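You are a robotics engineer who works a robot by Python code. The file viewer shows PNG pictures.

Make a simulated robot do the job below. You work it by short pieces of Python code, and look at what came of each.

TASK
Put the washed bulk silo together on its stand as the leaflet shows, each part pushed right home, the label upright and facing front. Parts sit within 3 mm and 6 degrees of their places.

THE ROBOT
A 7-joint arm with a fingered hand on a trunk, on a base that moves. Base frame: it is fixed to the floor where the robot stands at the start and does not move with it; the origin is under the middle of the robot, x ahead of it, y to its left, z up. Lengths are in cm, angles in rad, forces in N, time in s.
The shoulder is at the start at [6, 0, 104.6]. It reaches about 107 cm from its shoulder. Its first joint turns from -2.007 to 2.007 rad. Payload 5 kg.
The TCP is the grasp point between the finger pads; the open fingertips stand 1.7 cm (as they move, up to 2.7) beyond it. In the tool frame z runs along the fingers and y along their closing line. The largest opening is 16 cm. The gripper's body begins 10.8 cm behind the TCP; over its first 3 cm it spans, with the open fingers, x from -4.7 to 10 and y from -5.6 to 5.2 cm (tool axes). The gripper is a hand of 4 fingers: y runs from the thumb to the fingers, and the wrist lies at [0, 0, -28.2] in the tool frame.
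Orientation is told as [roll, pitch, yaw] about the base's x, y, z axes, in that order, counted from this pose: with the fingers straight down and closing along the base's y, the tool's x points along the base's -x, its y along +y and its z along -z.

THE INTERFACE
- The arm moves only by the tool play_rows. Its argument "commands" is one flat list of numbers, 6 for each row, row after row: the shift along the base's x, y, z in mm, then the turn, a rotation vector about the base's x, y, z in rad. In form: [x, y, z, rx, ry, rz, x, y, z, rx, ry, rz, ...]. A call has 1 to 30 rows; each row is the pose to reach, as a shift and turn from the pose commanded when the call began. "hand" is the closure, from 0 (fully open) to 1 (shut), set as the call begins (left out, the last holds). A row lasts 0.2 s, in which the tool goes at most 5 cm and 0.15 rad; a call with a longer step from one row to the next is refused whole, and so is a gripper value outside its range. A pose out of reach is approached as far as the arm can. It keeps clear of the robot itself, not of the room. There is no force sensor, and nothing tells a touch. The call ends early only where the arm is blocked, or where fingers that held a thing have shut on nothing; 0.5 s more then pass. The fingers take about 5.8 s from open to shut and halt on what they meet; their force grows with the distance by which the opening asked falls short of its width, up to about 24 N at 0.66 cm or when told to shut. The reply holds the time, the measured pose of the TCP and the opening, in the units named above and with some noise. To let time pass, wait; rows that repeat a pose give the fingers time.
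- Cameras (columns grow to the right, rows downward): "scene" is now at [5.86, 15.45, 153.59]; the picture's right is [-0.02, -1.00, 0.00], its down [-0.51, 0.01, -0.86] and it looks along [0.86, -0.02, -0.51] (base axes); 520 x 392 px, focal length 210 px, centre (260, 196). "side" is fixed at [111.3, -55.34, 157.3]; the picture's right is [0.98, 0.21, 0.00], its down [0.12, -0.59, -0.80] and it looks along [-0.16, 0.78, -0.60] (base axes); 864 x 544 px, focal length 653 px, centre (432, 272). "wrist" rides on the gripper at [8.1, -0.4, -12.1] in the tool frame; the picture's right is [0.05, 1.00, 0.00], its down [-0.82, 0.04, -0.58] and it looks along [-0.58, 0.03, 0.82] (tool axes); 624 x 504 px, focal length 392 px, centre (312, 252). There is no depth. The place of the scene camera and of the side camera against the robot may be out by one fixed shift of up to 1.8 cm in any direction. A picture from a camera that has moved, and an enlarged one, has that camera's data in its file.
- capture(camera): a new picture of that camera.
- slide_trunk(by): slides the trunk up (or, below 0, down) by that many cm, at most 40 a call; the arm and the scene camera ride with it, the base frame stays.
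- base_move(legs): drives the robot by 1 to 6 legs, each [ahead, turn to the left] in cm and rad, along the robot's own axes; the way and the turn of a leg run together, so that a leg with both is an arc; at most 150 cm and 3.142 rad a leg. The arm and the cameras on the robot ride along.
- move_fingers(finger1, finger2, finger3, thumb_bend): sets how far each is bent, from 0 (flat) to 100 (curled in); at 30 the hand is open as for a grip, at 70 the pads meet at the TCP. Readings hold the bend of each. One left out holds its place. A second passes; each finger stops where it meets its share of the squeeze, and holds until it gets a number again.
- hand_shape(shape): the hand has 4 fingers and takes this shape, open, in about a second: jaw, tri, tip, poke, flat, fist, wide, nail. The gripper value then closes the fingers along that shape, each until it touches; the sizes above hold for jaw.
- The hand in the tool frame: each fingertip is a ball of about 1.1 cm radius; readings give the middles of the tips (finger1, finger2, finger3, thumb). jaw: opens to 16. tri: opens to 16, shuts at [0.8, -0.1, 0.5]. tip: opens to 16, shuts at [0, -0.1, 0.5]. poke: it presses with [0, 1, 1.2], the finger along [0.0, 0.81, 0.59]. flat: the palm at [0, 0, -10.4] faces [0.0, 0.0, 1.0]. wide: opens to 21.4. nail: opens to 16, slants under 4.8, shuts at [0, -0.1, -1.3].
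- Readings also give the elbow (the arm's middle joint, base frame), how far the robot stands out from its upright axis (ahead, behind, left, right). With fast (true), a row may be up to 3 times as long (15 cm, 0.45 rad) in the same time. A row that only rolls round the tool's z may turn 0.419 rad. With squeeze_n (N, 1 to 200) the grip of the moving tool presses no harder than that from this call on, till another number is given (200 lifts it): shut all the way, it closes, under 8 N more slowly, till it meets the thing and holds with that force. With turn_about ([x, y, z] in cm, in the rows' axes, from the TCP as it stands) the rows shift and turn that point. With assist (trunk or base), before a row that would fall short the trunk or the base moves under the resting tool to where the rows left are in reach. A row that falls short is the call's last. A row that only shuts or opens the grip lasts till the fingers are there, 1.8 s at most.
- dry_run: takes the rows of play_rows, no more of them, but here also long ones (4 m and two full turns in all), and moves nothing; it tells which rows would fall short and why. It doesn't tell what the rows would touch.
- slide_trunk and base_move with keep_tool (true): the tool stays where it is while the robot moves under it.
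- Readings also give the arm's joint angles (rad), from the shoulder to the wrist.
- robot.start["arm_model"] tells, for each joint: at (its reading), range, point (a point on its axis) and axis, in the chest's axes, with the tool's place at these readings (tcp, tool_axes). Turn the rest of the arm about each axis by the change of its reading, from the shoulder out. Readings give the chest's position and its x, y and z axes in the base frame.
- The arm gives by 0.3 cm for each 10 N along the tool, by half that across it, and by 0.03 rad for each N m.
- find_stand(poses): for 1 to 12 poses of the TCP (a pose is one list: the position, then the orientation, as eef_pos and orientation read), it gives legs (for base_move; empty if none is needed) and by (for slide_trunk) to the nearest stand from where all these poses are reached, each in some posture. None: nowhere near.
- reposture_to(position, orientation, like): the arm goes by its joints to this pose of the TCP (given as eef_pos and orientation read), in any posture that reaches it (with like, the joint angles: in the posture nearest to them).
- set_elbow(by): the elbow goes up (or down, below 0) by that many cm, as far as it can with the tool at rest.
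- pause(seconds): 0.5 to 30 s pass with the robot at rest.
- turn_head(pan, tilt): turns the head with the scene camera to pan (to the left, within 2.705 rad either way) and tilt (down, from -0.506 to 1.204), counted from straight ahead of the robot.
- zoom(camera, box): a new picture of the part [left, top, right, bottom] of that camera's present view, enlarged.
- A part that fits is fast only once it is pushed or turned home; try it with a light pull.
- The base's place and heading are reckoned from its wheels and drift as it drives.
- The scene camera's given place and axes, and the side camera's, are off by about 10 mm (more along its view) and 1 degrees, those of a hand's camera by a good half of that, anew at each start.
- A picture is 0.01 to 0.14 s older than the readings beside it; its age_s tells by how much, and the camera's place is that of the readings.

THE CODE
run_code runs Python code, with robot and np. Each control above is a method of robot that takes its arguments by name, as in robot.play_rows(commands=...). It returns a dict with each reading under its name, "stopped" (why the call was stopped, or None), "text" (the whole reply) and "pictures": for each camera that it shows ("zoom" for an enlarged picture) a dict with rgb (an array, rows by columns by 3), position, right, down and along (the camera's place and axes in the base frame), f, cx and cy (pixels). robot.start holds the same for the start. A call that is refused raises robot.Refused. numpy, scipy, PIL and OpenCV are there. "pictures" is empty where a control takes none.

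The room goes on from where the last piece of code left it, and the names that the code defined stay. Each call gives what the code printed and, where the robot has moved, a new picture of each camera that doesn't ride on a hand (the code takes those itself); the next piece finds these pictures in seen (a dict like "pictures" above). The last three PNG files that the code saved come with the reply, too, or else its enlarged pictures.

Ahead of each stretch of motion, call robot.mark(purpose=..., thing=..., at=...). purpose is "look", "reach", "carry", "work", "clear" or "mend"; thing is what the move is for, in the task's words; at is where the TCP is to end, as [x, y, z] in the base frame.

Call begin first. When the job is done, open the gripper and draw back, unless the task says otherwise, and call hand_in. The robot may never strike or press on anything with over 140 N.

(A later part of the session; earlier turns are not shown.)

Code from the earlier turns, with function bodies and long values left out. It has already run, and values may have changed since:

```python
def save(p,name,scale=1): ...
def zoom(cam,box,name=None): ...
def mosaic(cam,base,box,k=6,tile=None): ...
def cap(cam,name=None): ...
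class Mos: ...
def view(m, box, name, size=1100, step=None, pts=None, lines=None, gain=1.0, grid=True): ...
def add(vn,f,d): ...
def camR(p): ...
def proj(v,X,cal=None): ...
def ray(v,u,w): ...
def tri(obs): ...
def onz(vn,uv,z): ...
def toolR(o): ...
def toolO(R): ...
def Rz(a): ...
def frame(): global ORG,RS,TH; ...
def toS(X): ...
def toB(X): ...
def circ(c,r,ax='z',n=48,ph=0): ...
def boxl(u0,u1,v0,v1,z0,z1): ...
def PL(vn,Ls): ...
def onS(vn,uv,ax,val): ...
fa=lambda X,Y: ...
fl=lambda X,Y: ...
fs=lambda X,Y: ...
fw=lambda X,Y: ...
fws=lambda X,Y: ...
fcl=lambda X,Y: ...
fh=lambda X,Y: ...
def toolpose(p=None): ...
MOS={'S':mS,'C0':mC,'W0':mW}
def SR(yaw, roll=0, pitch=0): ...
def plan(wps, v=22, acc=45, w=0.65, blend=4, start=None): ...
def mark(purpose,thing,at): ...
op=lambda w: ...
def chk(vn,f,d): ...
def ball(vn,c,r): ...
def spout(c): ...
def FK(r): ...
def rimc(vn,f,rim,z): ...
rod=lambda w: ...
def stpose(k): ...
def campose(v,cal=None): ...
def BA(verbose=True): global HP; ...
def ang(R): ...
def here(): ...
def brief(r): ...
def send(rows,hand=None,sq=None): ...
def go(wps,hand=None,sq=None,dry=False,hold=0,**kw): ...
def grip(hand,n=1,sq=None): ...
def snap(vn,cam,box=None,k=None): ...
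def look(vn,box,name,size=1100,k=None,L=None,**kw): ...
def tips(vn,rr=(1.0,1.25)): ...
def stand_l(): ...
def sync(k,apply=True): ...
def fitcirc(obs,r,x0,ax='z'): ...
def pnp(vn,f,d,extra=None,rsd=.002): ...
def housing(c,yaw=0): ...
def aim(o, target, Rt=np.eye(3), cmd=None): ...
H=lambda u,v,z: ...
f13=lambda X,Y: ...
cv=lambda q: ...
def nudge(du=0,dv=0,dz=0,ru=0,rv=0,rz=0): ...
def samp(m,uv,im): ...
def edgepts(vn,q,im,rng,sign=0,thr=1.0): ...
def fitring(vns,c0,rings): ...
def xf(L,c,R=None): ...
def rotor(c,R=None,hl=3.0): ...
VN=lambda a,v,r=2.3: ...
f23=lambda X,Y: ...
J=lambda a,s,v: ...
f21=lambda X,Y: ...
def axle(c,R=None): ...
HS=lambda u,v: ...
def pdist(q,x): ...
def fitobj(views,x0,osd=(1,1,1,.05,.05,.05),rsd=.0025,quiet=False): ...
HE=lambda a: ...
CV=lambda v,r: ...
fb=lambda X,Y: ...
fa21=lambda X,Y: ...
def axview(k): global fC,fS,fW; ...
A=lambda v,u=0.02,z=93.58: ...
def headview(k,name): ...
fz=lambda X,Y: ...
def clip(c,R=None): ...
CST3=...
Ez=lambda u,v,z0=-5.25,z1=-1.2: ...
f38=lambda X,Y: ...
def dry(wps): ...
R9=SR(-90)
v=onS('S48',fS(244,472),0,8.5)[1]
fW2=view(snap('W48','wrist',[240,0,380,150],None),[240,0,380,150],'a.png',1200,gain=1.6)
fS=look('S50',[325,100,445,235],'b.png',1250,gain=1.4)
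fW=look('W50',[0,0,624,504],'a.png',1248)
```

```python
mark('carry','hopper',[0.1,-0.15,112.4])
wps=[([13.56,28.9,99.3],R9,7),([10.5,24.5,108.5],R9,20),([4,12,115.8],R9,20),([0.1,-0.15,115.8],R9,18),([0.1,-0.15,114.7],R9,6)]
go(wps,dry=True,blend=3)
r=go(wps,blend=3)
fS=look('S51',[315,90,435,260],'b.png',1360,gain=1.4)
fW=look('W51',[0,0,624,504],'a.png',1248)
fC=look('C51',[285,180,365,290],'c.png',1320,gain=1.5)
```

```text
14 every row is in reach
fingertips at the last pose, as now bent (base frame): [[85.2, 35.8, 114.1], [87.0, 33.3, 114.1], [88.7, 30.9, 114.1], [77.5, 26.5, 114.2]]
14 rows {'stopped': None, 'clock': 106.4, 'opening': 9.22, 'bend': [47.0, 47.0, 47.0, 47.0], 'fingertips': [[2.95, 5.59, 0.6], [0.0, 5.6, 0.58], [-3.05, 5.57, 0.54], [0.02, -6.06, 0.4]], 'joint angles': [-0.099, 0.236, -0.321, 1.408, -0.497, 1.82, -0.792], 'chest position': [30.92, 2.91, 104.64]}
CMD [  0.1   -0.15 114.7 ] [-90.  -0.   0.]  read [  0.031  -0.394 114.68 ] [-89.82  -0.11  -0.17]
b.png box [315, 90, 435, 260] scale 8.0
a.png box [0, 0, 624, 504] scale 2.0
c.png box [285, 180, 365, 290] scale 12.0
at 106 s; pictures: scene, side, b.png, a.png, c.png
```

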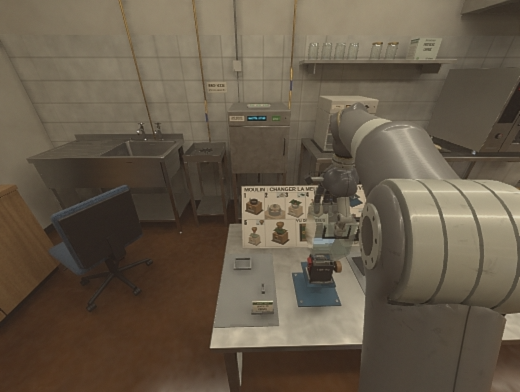

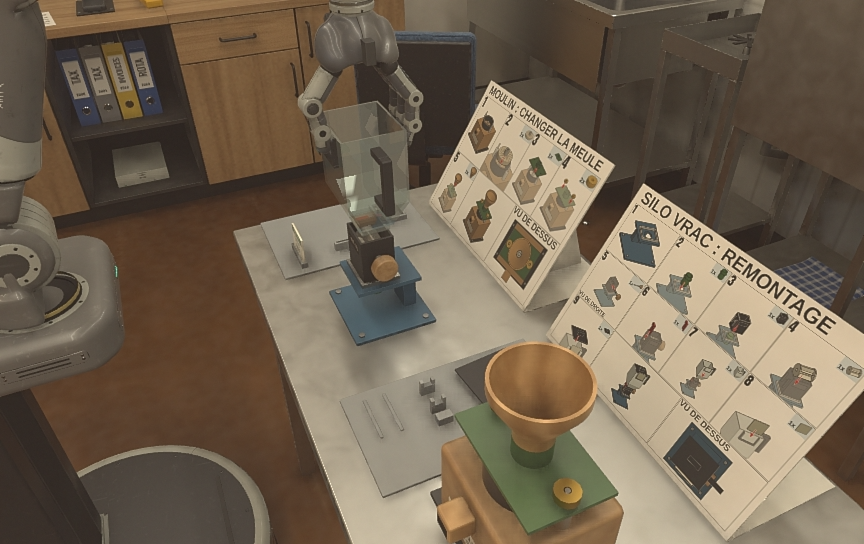

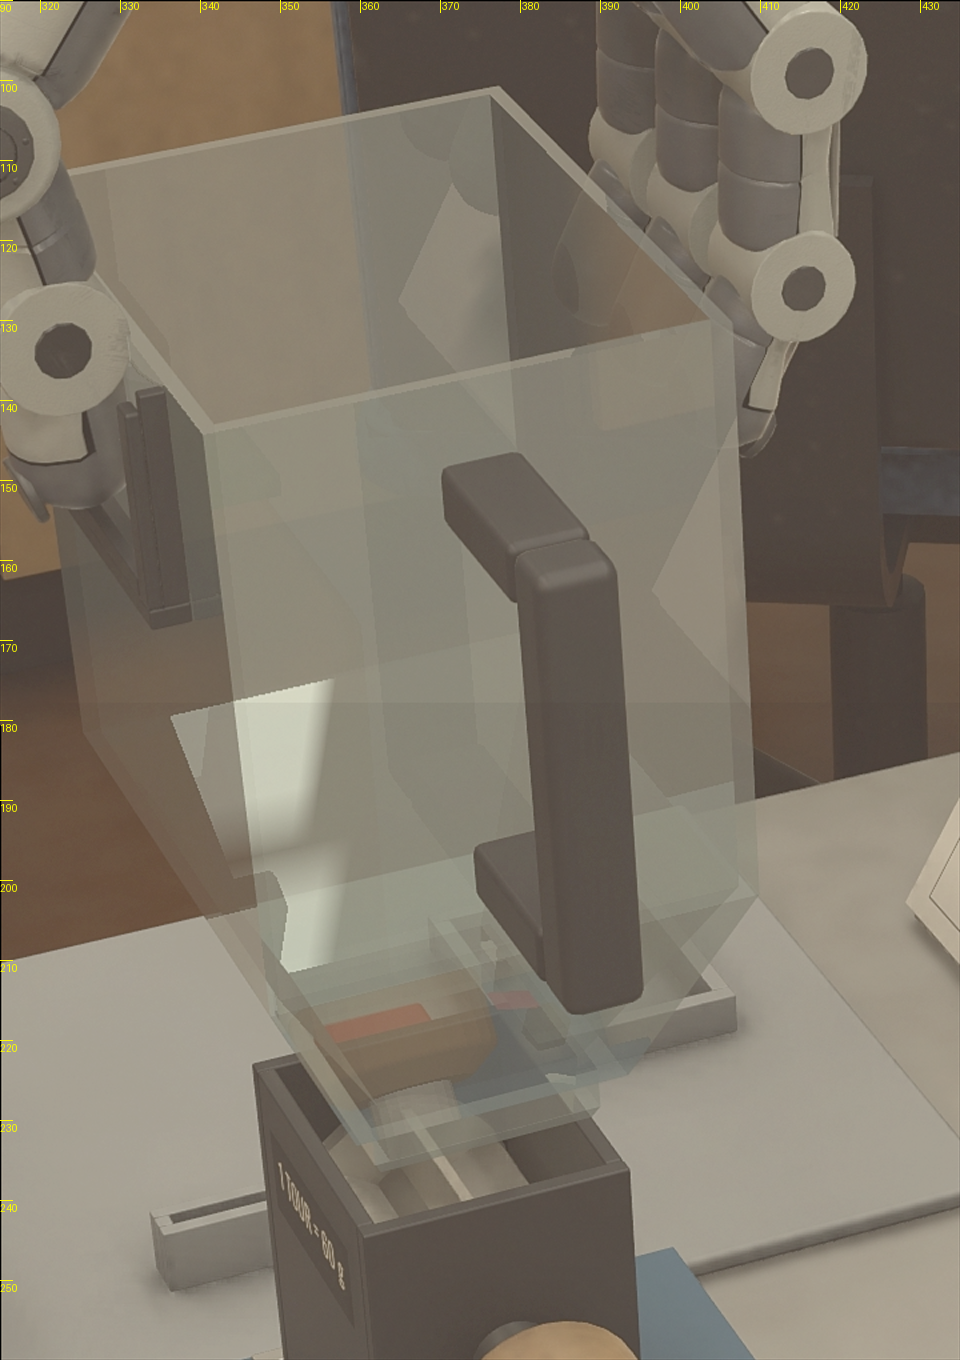

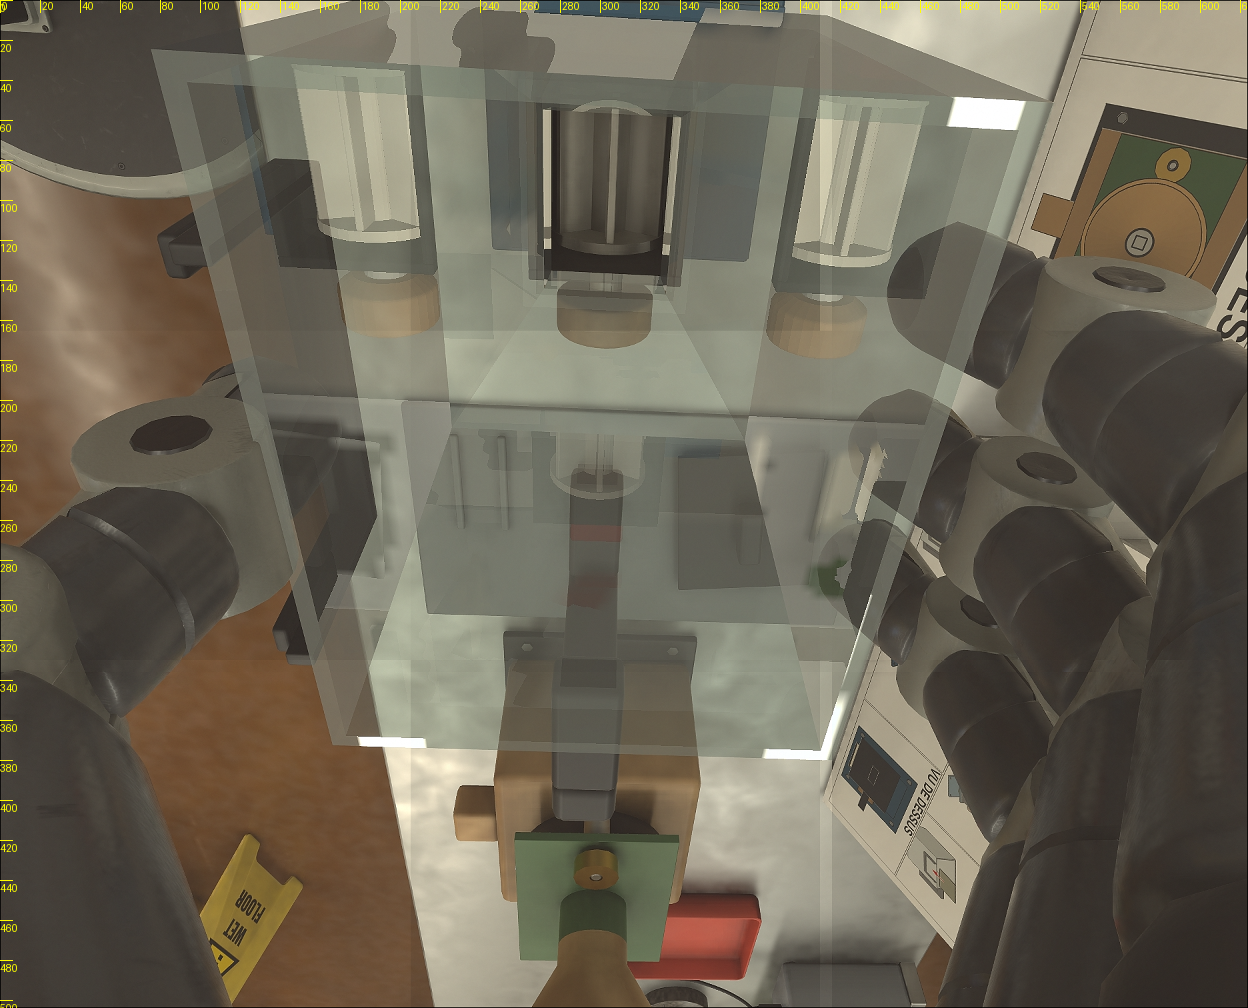

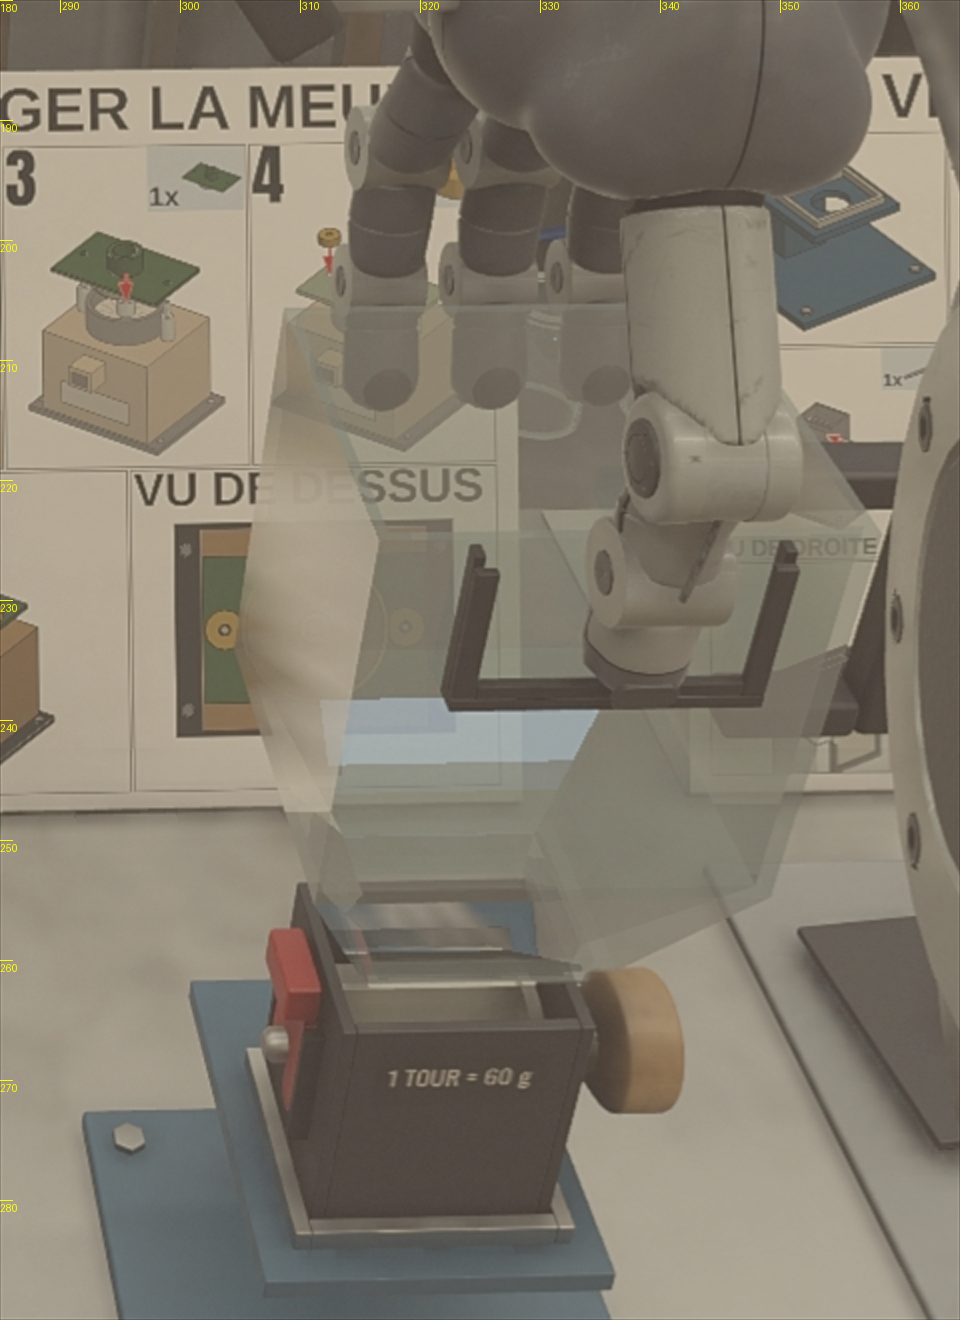

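```python
def rect(a,b,z): return [np.array([[-a,-b,z],[a,-b,z],[a,b,z],[-a,b,z],[-a,-b,z]],float)]
def hopper(c,R=None):
    L=boxl(-5,5,-6,6,-12.05,0)+rect(2.9,3.6,-17.04)+rect(2.43,3.13,-17.04)+rect(2.27,2.97,-18.24)
    return xf(L,c,R)
fS51,fW51,fC51=fS,fW,fC
def cst(box,sc): return {k:((v[0]/25+295-box[0])*sc,(v[1]/25+240-box[1])*sc) for k,v in CST3.items()}
cs=cst([285,180],12); cs.pop(list(cs)[-1])
V51=[('S51',fS,{},{(5,6,0):(499,86),(5,-6,0):(732,322),(-5,-6,0):(203,435),(5,-6,-12.05):(758,895),(-5,6,-12.05):(83,732)}),
 ('C51',fC,cs,{(5,6,0):(285,308),(-5,6,0):(379,541),(-5,-6,0):(879,533),(-5,-6,-12.05):(770,897)}),
 ('W51',fW,{'rtBL':None} if False else {},{(-5,6,0):(152,50),(5,6,0):(1052,102),(5,-6,0):(831,760),(-5,-6,0):(332,745)})]
o=fitobj(V51[:2],[0,0,116.6])
fS2=view(snap('S51','side',[340,200,400,255],None),[340,200,400,255],'b.png',1200,gain=1.6)
fW2=view(snap('W51','wrist',[240,10,380,180],None),[240,10,380,180],'a.png',1190,gain=1.8)
fC2=view(snap('C51','scene',[300,240,342,275],None),[300,240,342,275],'c.png',1260,gain=1.8)
```

```text
S51 [-0.0, -0.1, 0.0, 0.0, -0.0, -0.1, 0.1, 0.1, -0.0, 0.2]
C51 [0.1, 0.0, 0.1, -0.1, 0.1, -0.1, -0.1, -0.0, -0.0, -0.0, -0.1, 0.1, -0.0, 0.1, -0.1, -0.0, -0.0, -0.1, 0.1, 0.0, -0.1, 0.0]
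object [ -0.201  -0.221 116.793] rot U,V,z deg [ 0.25 -0.56  0.02] sd [0.018 0.034 0.021] [0.09 0.09 0.11]
b.png box [340, 200, 400, 255] scale 20.0
a.png box [240, 10, 380, 180] scale 7.0
c.png box [300, 240, 342, 275] scale 30.0
at 106 s; pictures: b.png, a.png, c.png
```

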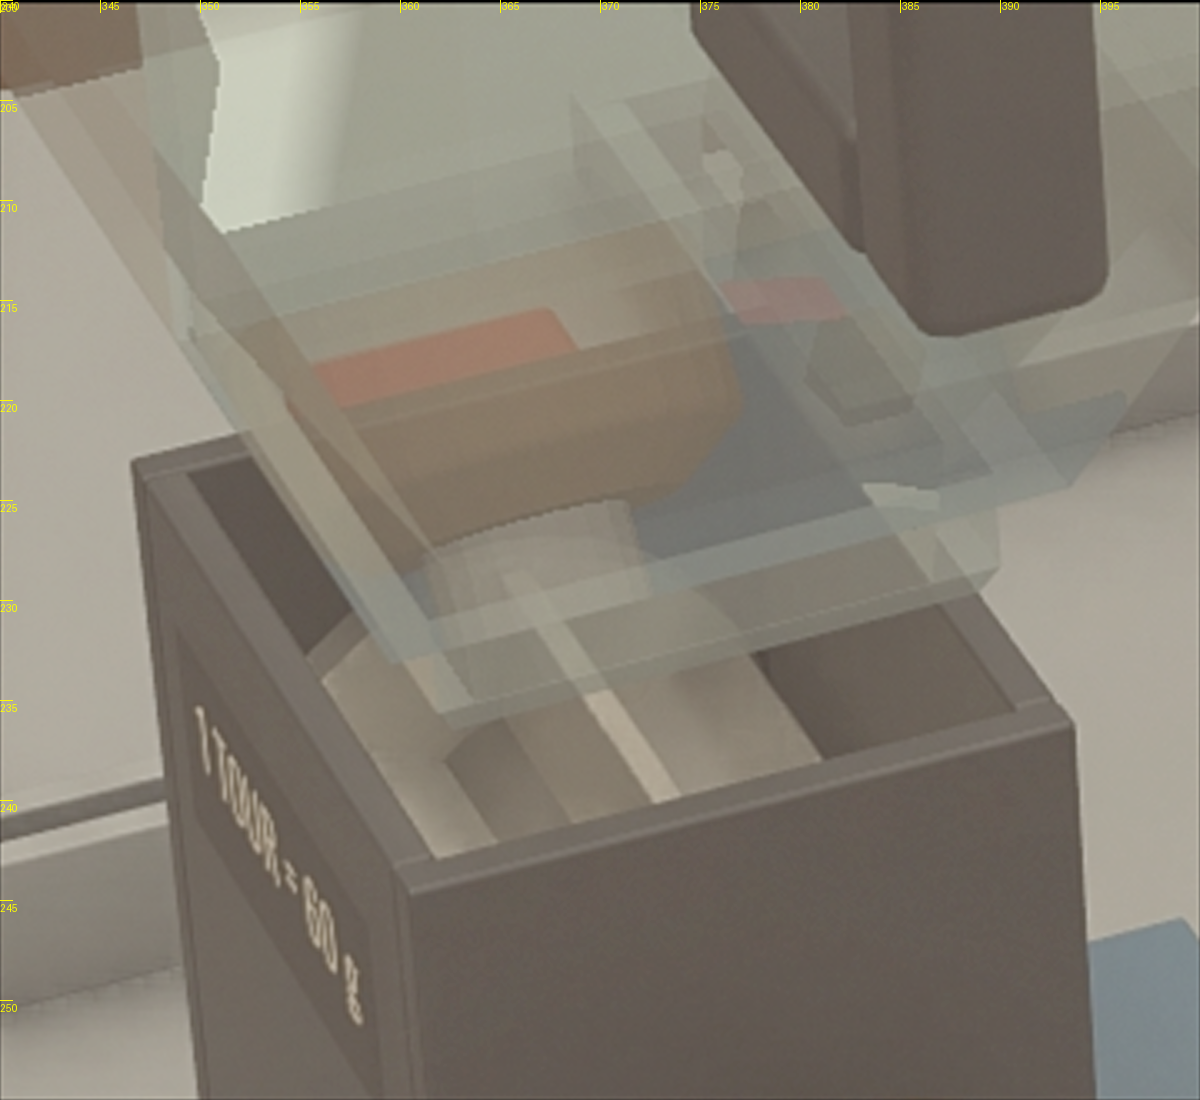

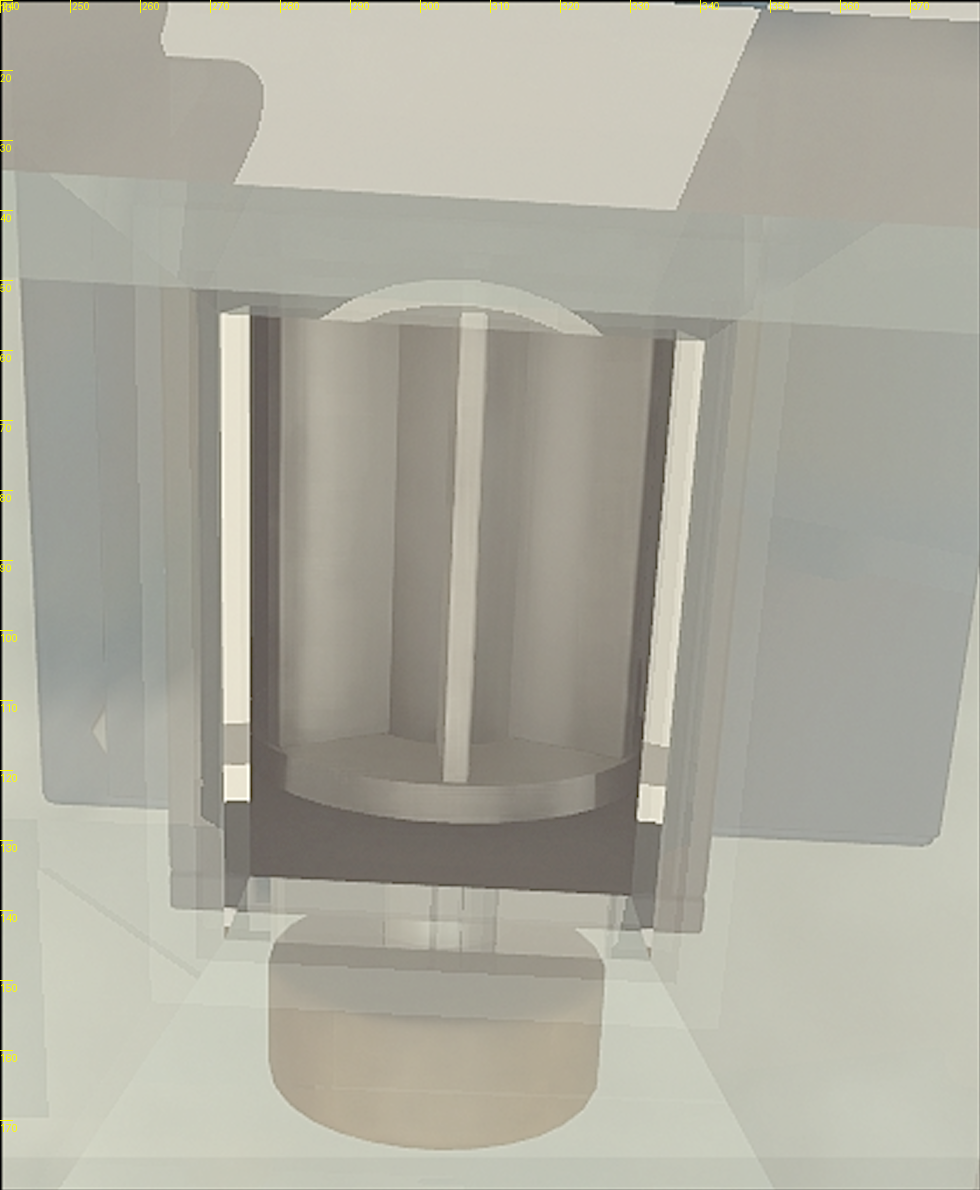

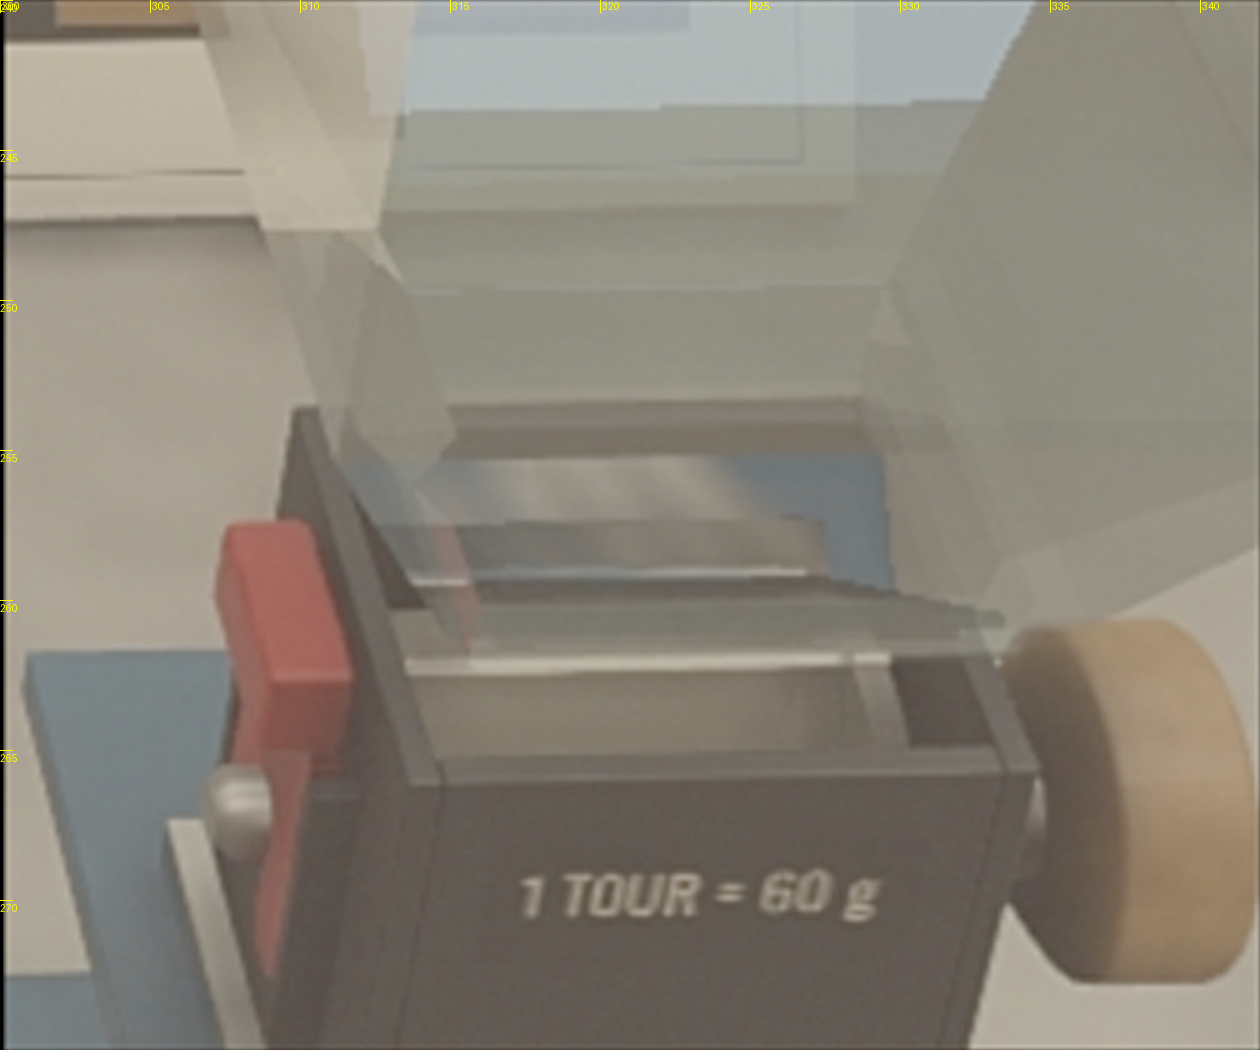

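```python
V=[V51[0],V51[1],('S51',fS2,{HS(-1,1):(130,461),HS(-1,-1):(410,892),HS(1,-1):(1075,722)},{(-2.9,-3.6,-17.04):(393,663),(2.9,-3.6,-17.04):(1071,486)}),
 ('W51',lambda u,v:fW2(u,v) if u<5000 else fW51(u-10000,v),{HS(-1,-1):(171,908),HS(1,-1):(702,932),'tFR':(43,801),'tBR':(939,846)},
 {(-5,6,0):(10152,50),(5,6,0):(11052,102),(5,-6,0):(10831,760),(-5,-6,0):(10332,745),(-1.99,2.68,-18.24):(250,315),(1.99,2.68,-18.24):(677,339),(-1.99,-2.68,-18.24):(249,876),(1.99,-2.68,-18.24):(634,896)})]
o=fitobj(V,[0,0,116.6])
print('neck bottom',o[0]+o[1]@[0,0,-18.24])
view(MOS['S51'] if False else snap('S51','side',[340,200,400,255],None),[340,200,400,255],'b.png',1200,gain=1.6,lines=PL('S51',hopper(*o)))
```

```text
S51 [-0.1, -0.2, -0.0, -0.1, -0.0, -0.0, 0.2, -0.0, 0.1, 0.2]
C51 [0.1, 0.0, 0.1, -0.0, 0.1, -0.1, -0.1, 0.0, -0.0, -0.0, -0.1, 0.1, -0.0, 0.1, -0.1, -0.1, -0.0, -0.0, 0.1, 0.0, -0.1, -0.0]
S51 [0.0, 0.1, 0.1, 0.3, 0.1, 0.2, 0.0, 0.1, 0.0, 0.1]
W51 [0.0, 0.3, -0.2, 0.4, 9.4, -0.1, -0.1, -0.7, -0.0, -0.3, -0.1, 0.4, 0.4, 0.0, 0.1, -0.1, -0.3, -0.7, 0.0, -0.6, -0.0, 0.6, -0.4, 0.5]
object [ -0.206  -0.216 116.793] rot U,V,z deg [ 0.24 -0.68  0.08] sd [0.016 0.026 0.016] [0.07 0.06 0.08]
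true [  0.03   -0.462 114.71 ] [-89.88   0.15  -0.18] cmd then [  0.1   -0.15 114.7 ] [-90.  -0.   0.]
neck bottom [ 0.00871191 -0.13814766 98.55436108]
b.png box [340, 200, 400, 255] scale 20.0
at 106 s; pictures: b.png
```

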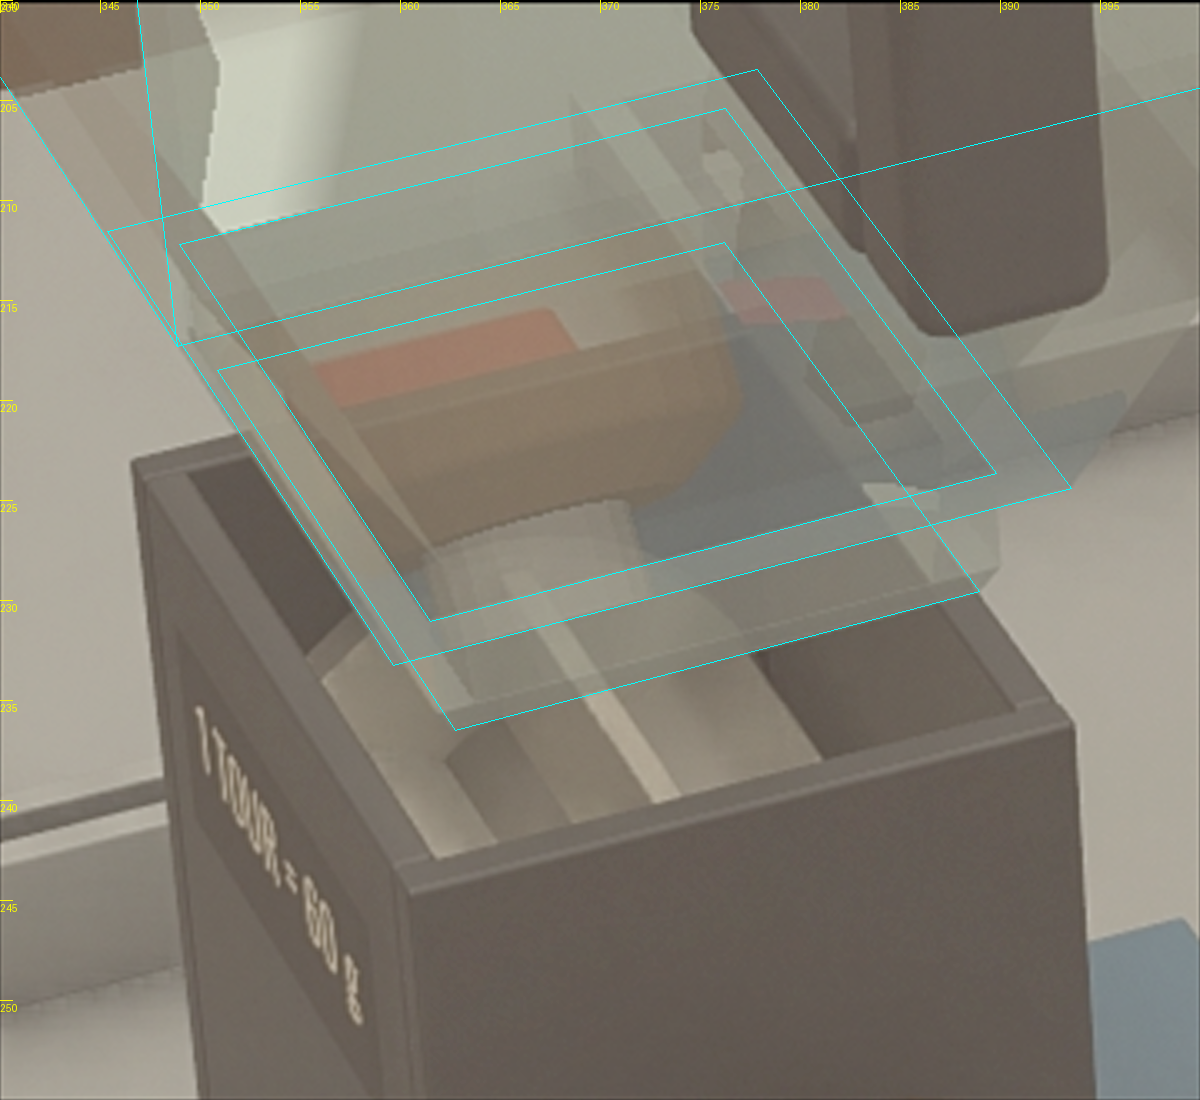

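```python
p,R=aim(o,[0,0,115.9]); print(p)
r=go([(p,R,2.0)])
fS=look('S52',[315,90,435,260],'b.png',1360,gain=1.4)
fC=look('C52',[285,180,365,290],'c.png',1320,gain=1.5)
fS2=view(snap('S52','side',[340,200,400,255],None),[340,200,400,255],'a.png',1200,gain=1.6)
```

```text
[  0.28165301   0.05645249 113.80334619]
3 rows {'stopped': None, 'clock': 107.5, 'opening': 9.22, 'bend': [47.0, 47.0, 47.0, 47.0], 'fingertips': [[2.95, 5.59, 0.6], [0.0, 5.6, 0.58], [-3.05, 5.57, 0.54], [0.02, -6.06, 0.4]], 'joint angles': [-0.106, 0.248, -0.318, 1.414, -0.499, 1.806, -0.775], 'chest position': [30.93, 2.91, 104.64]}
CMD [  0.282   0.056 113.803] [-90.08  -0.24   0.68]  read [  0.305   0.038 113.69 ] [-89.89  -0.52   0.51]
b.png box [315, 90, 435, 260] scale 8.0
c.png box [285, 180, 365, 290] scale 12.0
a.png box [340, 200, 400, 255] scale 20.0
at 107 s; pictures: scene, side, b.png, c.png, a.png
```

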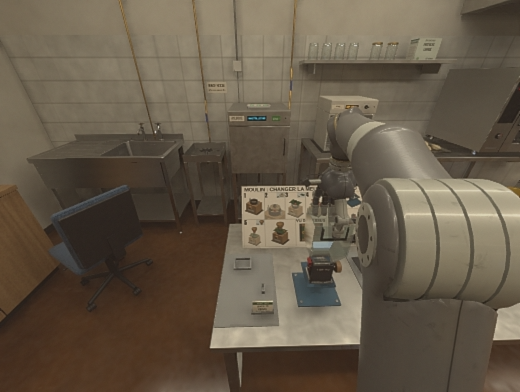

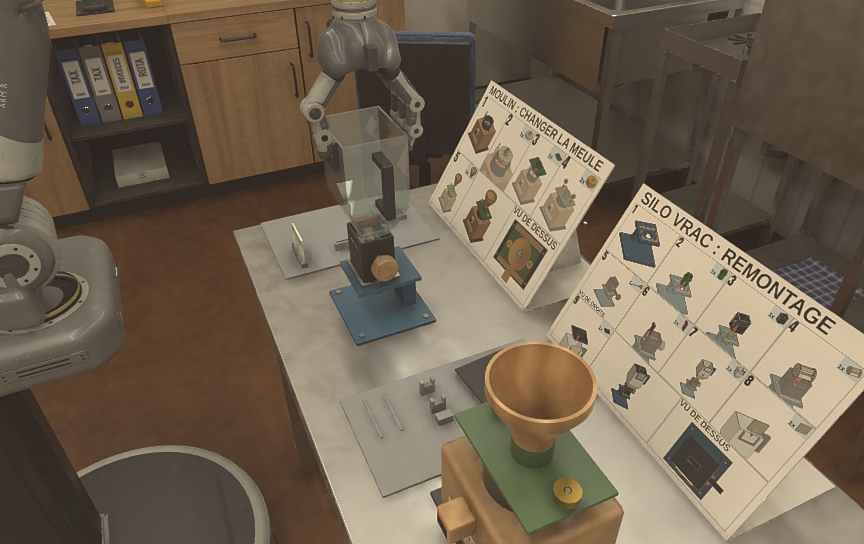

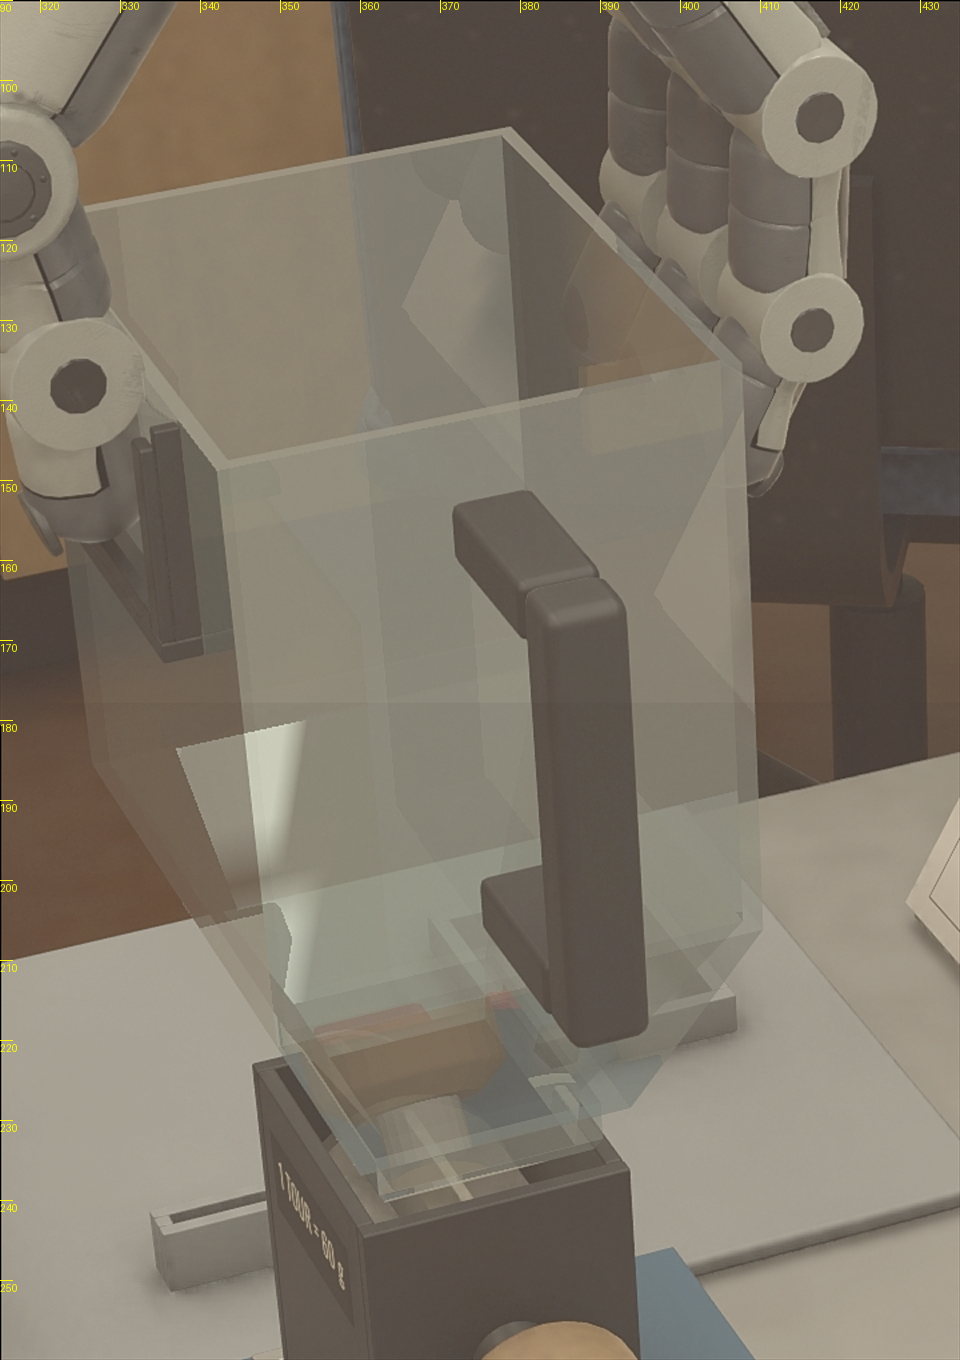

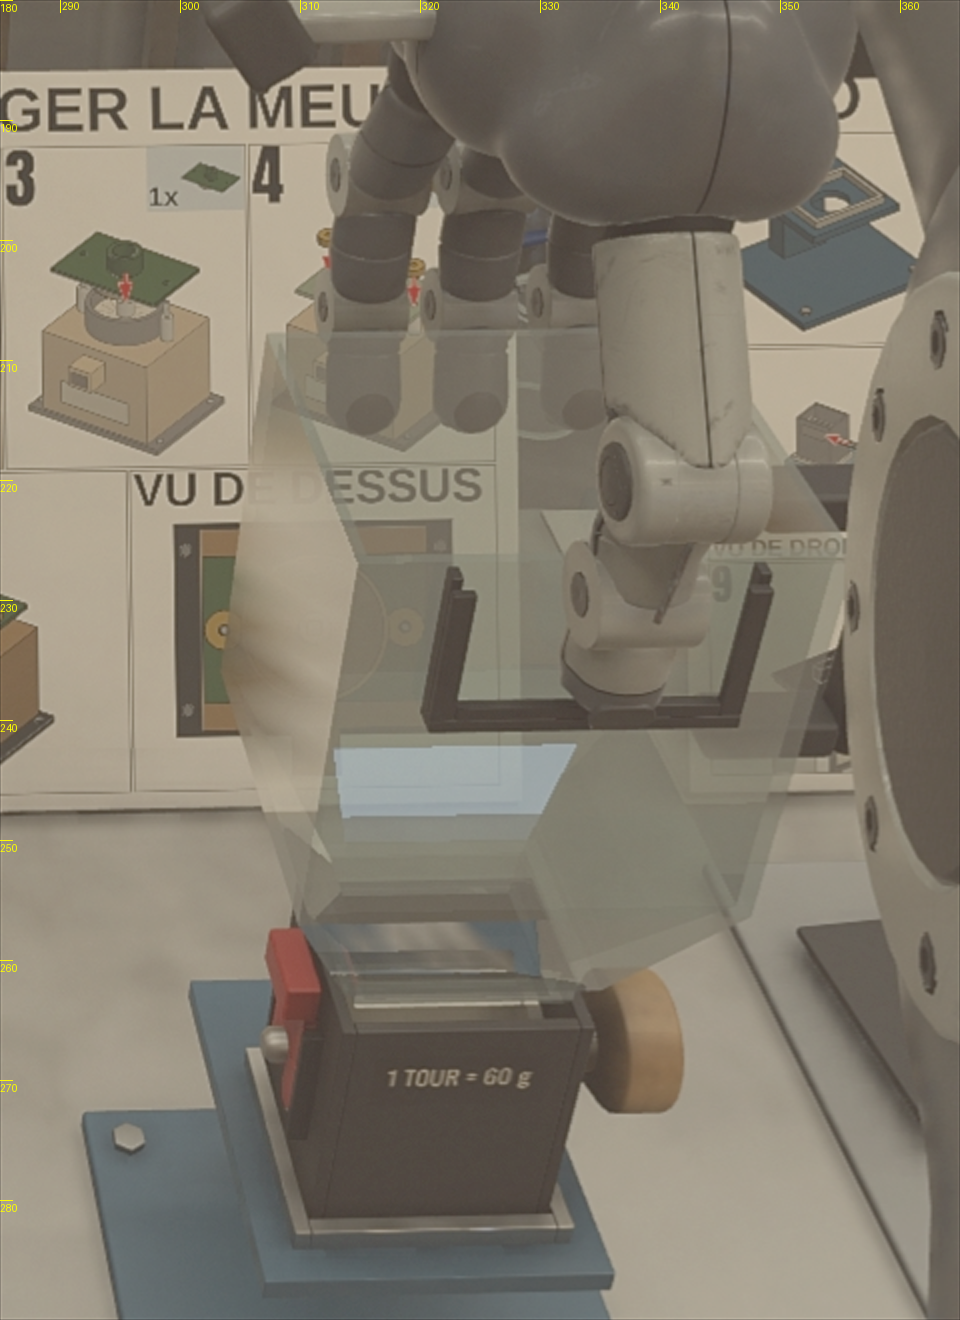

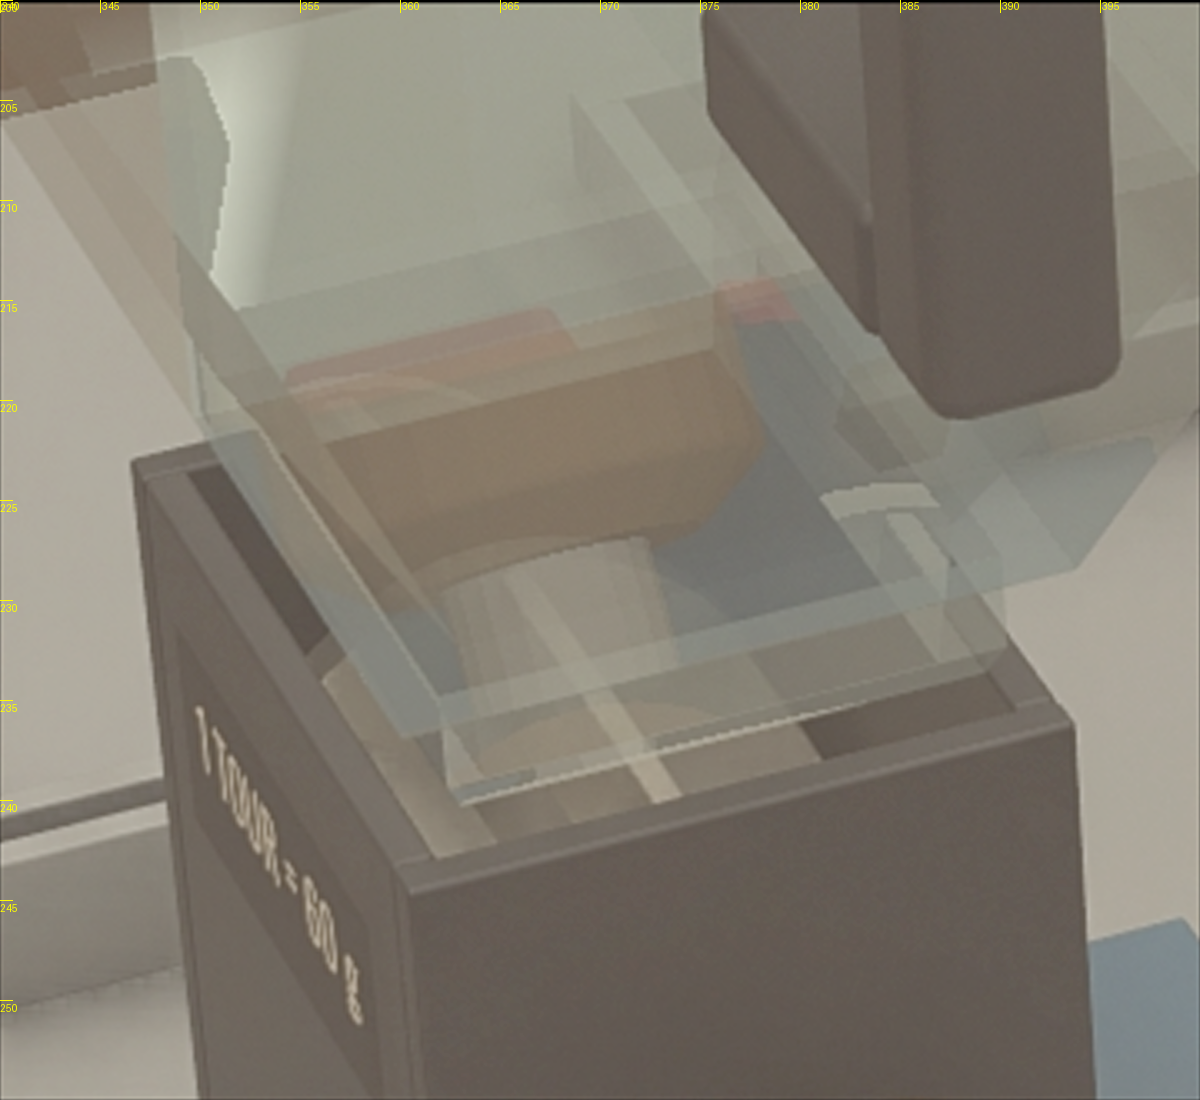

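```python
V=[('S52',fS,{},{(5,6,0):(511,127),(5,-6,0):(742,363),(-5,-6,0):(216,470),(5,-6,-12.05):(763,929),(-5,6,-12.05):(93,763)}),
 ('C52',fC,cs,{(5,6,0):(267,333),(-5,6,0):(359,564),(-5,-6,-12.05):(752,916)}),
 ('S52',fS2,{},{(-2.9,-3.6,-17.04):(402,738),(2.9,-3.6,-17.04):(1076,567),(-2.27,-2.97,-18.24):(463,805)})]
o=fitobj(V,[0,0,116]); print('neck bottom',o[0]+o[1]@[0,0,-18.24])
```

```text
S52 [-0.1, -0.2, -0.1, -0.1, 0.1, -0.0, -0.0, 0.1, -0.1, 0.2]
C52 [0.1, 0.1, 0.0, -0.1, 0.1, -0.1, -0.1, -0.0, -0.0, -0.0, -0.1, 0.1, -0.0, 0.1, 0.0, -0.1, -0.0, -0.1, -0.1, 0.0]
S52 [0.1, 0.1, 0.0, 0.1, -0.0, 0.0]
object [  0.068   0.051 115.877] rot U,V,z deg [ 0.08 -0.07 -0.07] sd [0.018 0.034 0.02 ] [0.09 0.07 0.11]
neck bottom [ 0.0892333   0.07707015 97.63688657]
at 107 s; pictures: none, as the robot has not moved
```

```python
r=send([nudge(-.05,-.05,-.15),nudge(-.05,-.05,-.4),nudge(-.05,-.05,-.7),nudge(-.05,-.05,-1.05),nudge(-.05,-.05,-1.35),nudge(-.05,-.05,-1.52)])
fS=look('S53',[315,90,435,260],'b.png',1360,gain=1.4)
fC=look('C53',[285,180,365,290],'c.png',1320,gain=1.5)
fS2=view(snap('S53','side',[340,200,400,255],None),[340,200,400,255],'a.png',1200,gain=1.6)
```

```text
6 rows {'stopped': None, 'clock': 109.2, 'opening': 9.21, 'bend': [47.0, 47.0, 47.0, 47.0], 'fingertips': [[2.95, 5.59, 0.6], [0.0, 5.6, 0.58], [-3.05, 5.57, 0.54], [0.02, -6.06, 0.4]], 'joint angles': [-0.105, 0.248, -0.316, 1.452, -0.476, 1.758, -0.754], 'chest position': [30.92, 2.89, 104.64]}
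CMD [  0.232   0.006 112.283] [-90.08  -0.24   0.68]  read [  0.122  -0.25  112.33 ] [-89.89  -0.52   0.51]
b.png box [315, 90, 435, 260] scale 8.0
c.png box [285, 180, 365, 290] scale 12.0
a.png box [340, 200, 400, 255] scale 20.0
at 109 s; pictures: scene, side, b.png, c.png, a.png
```

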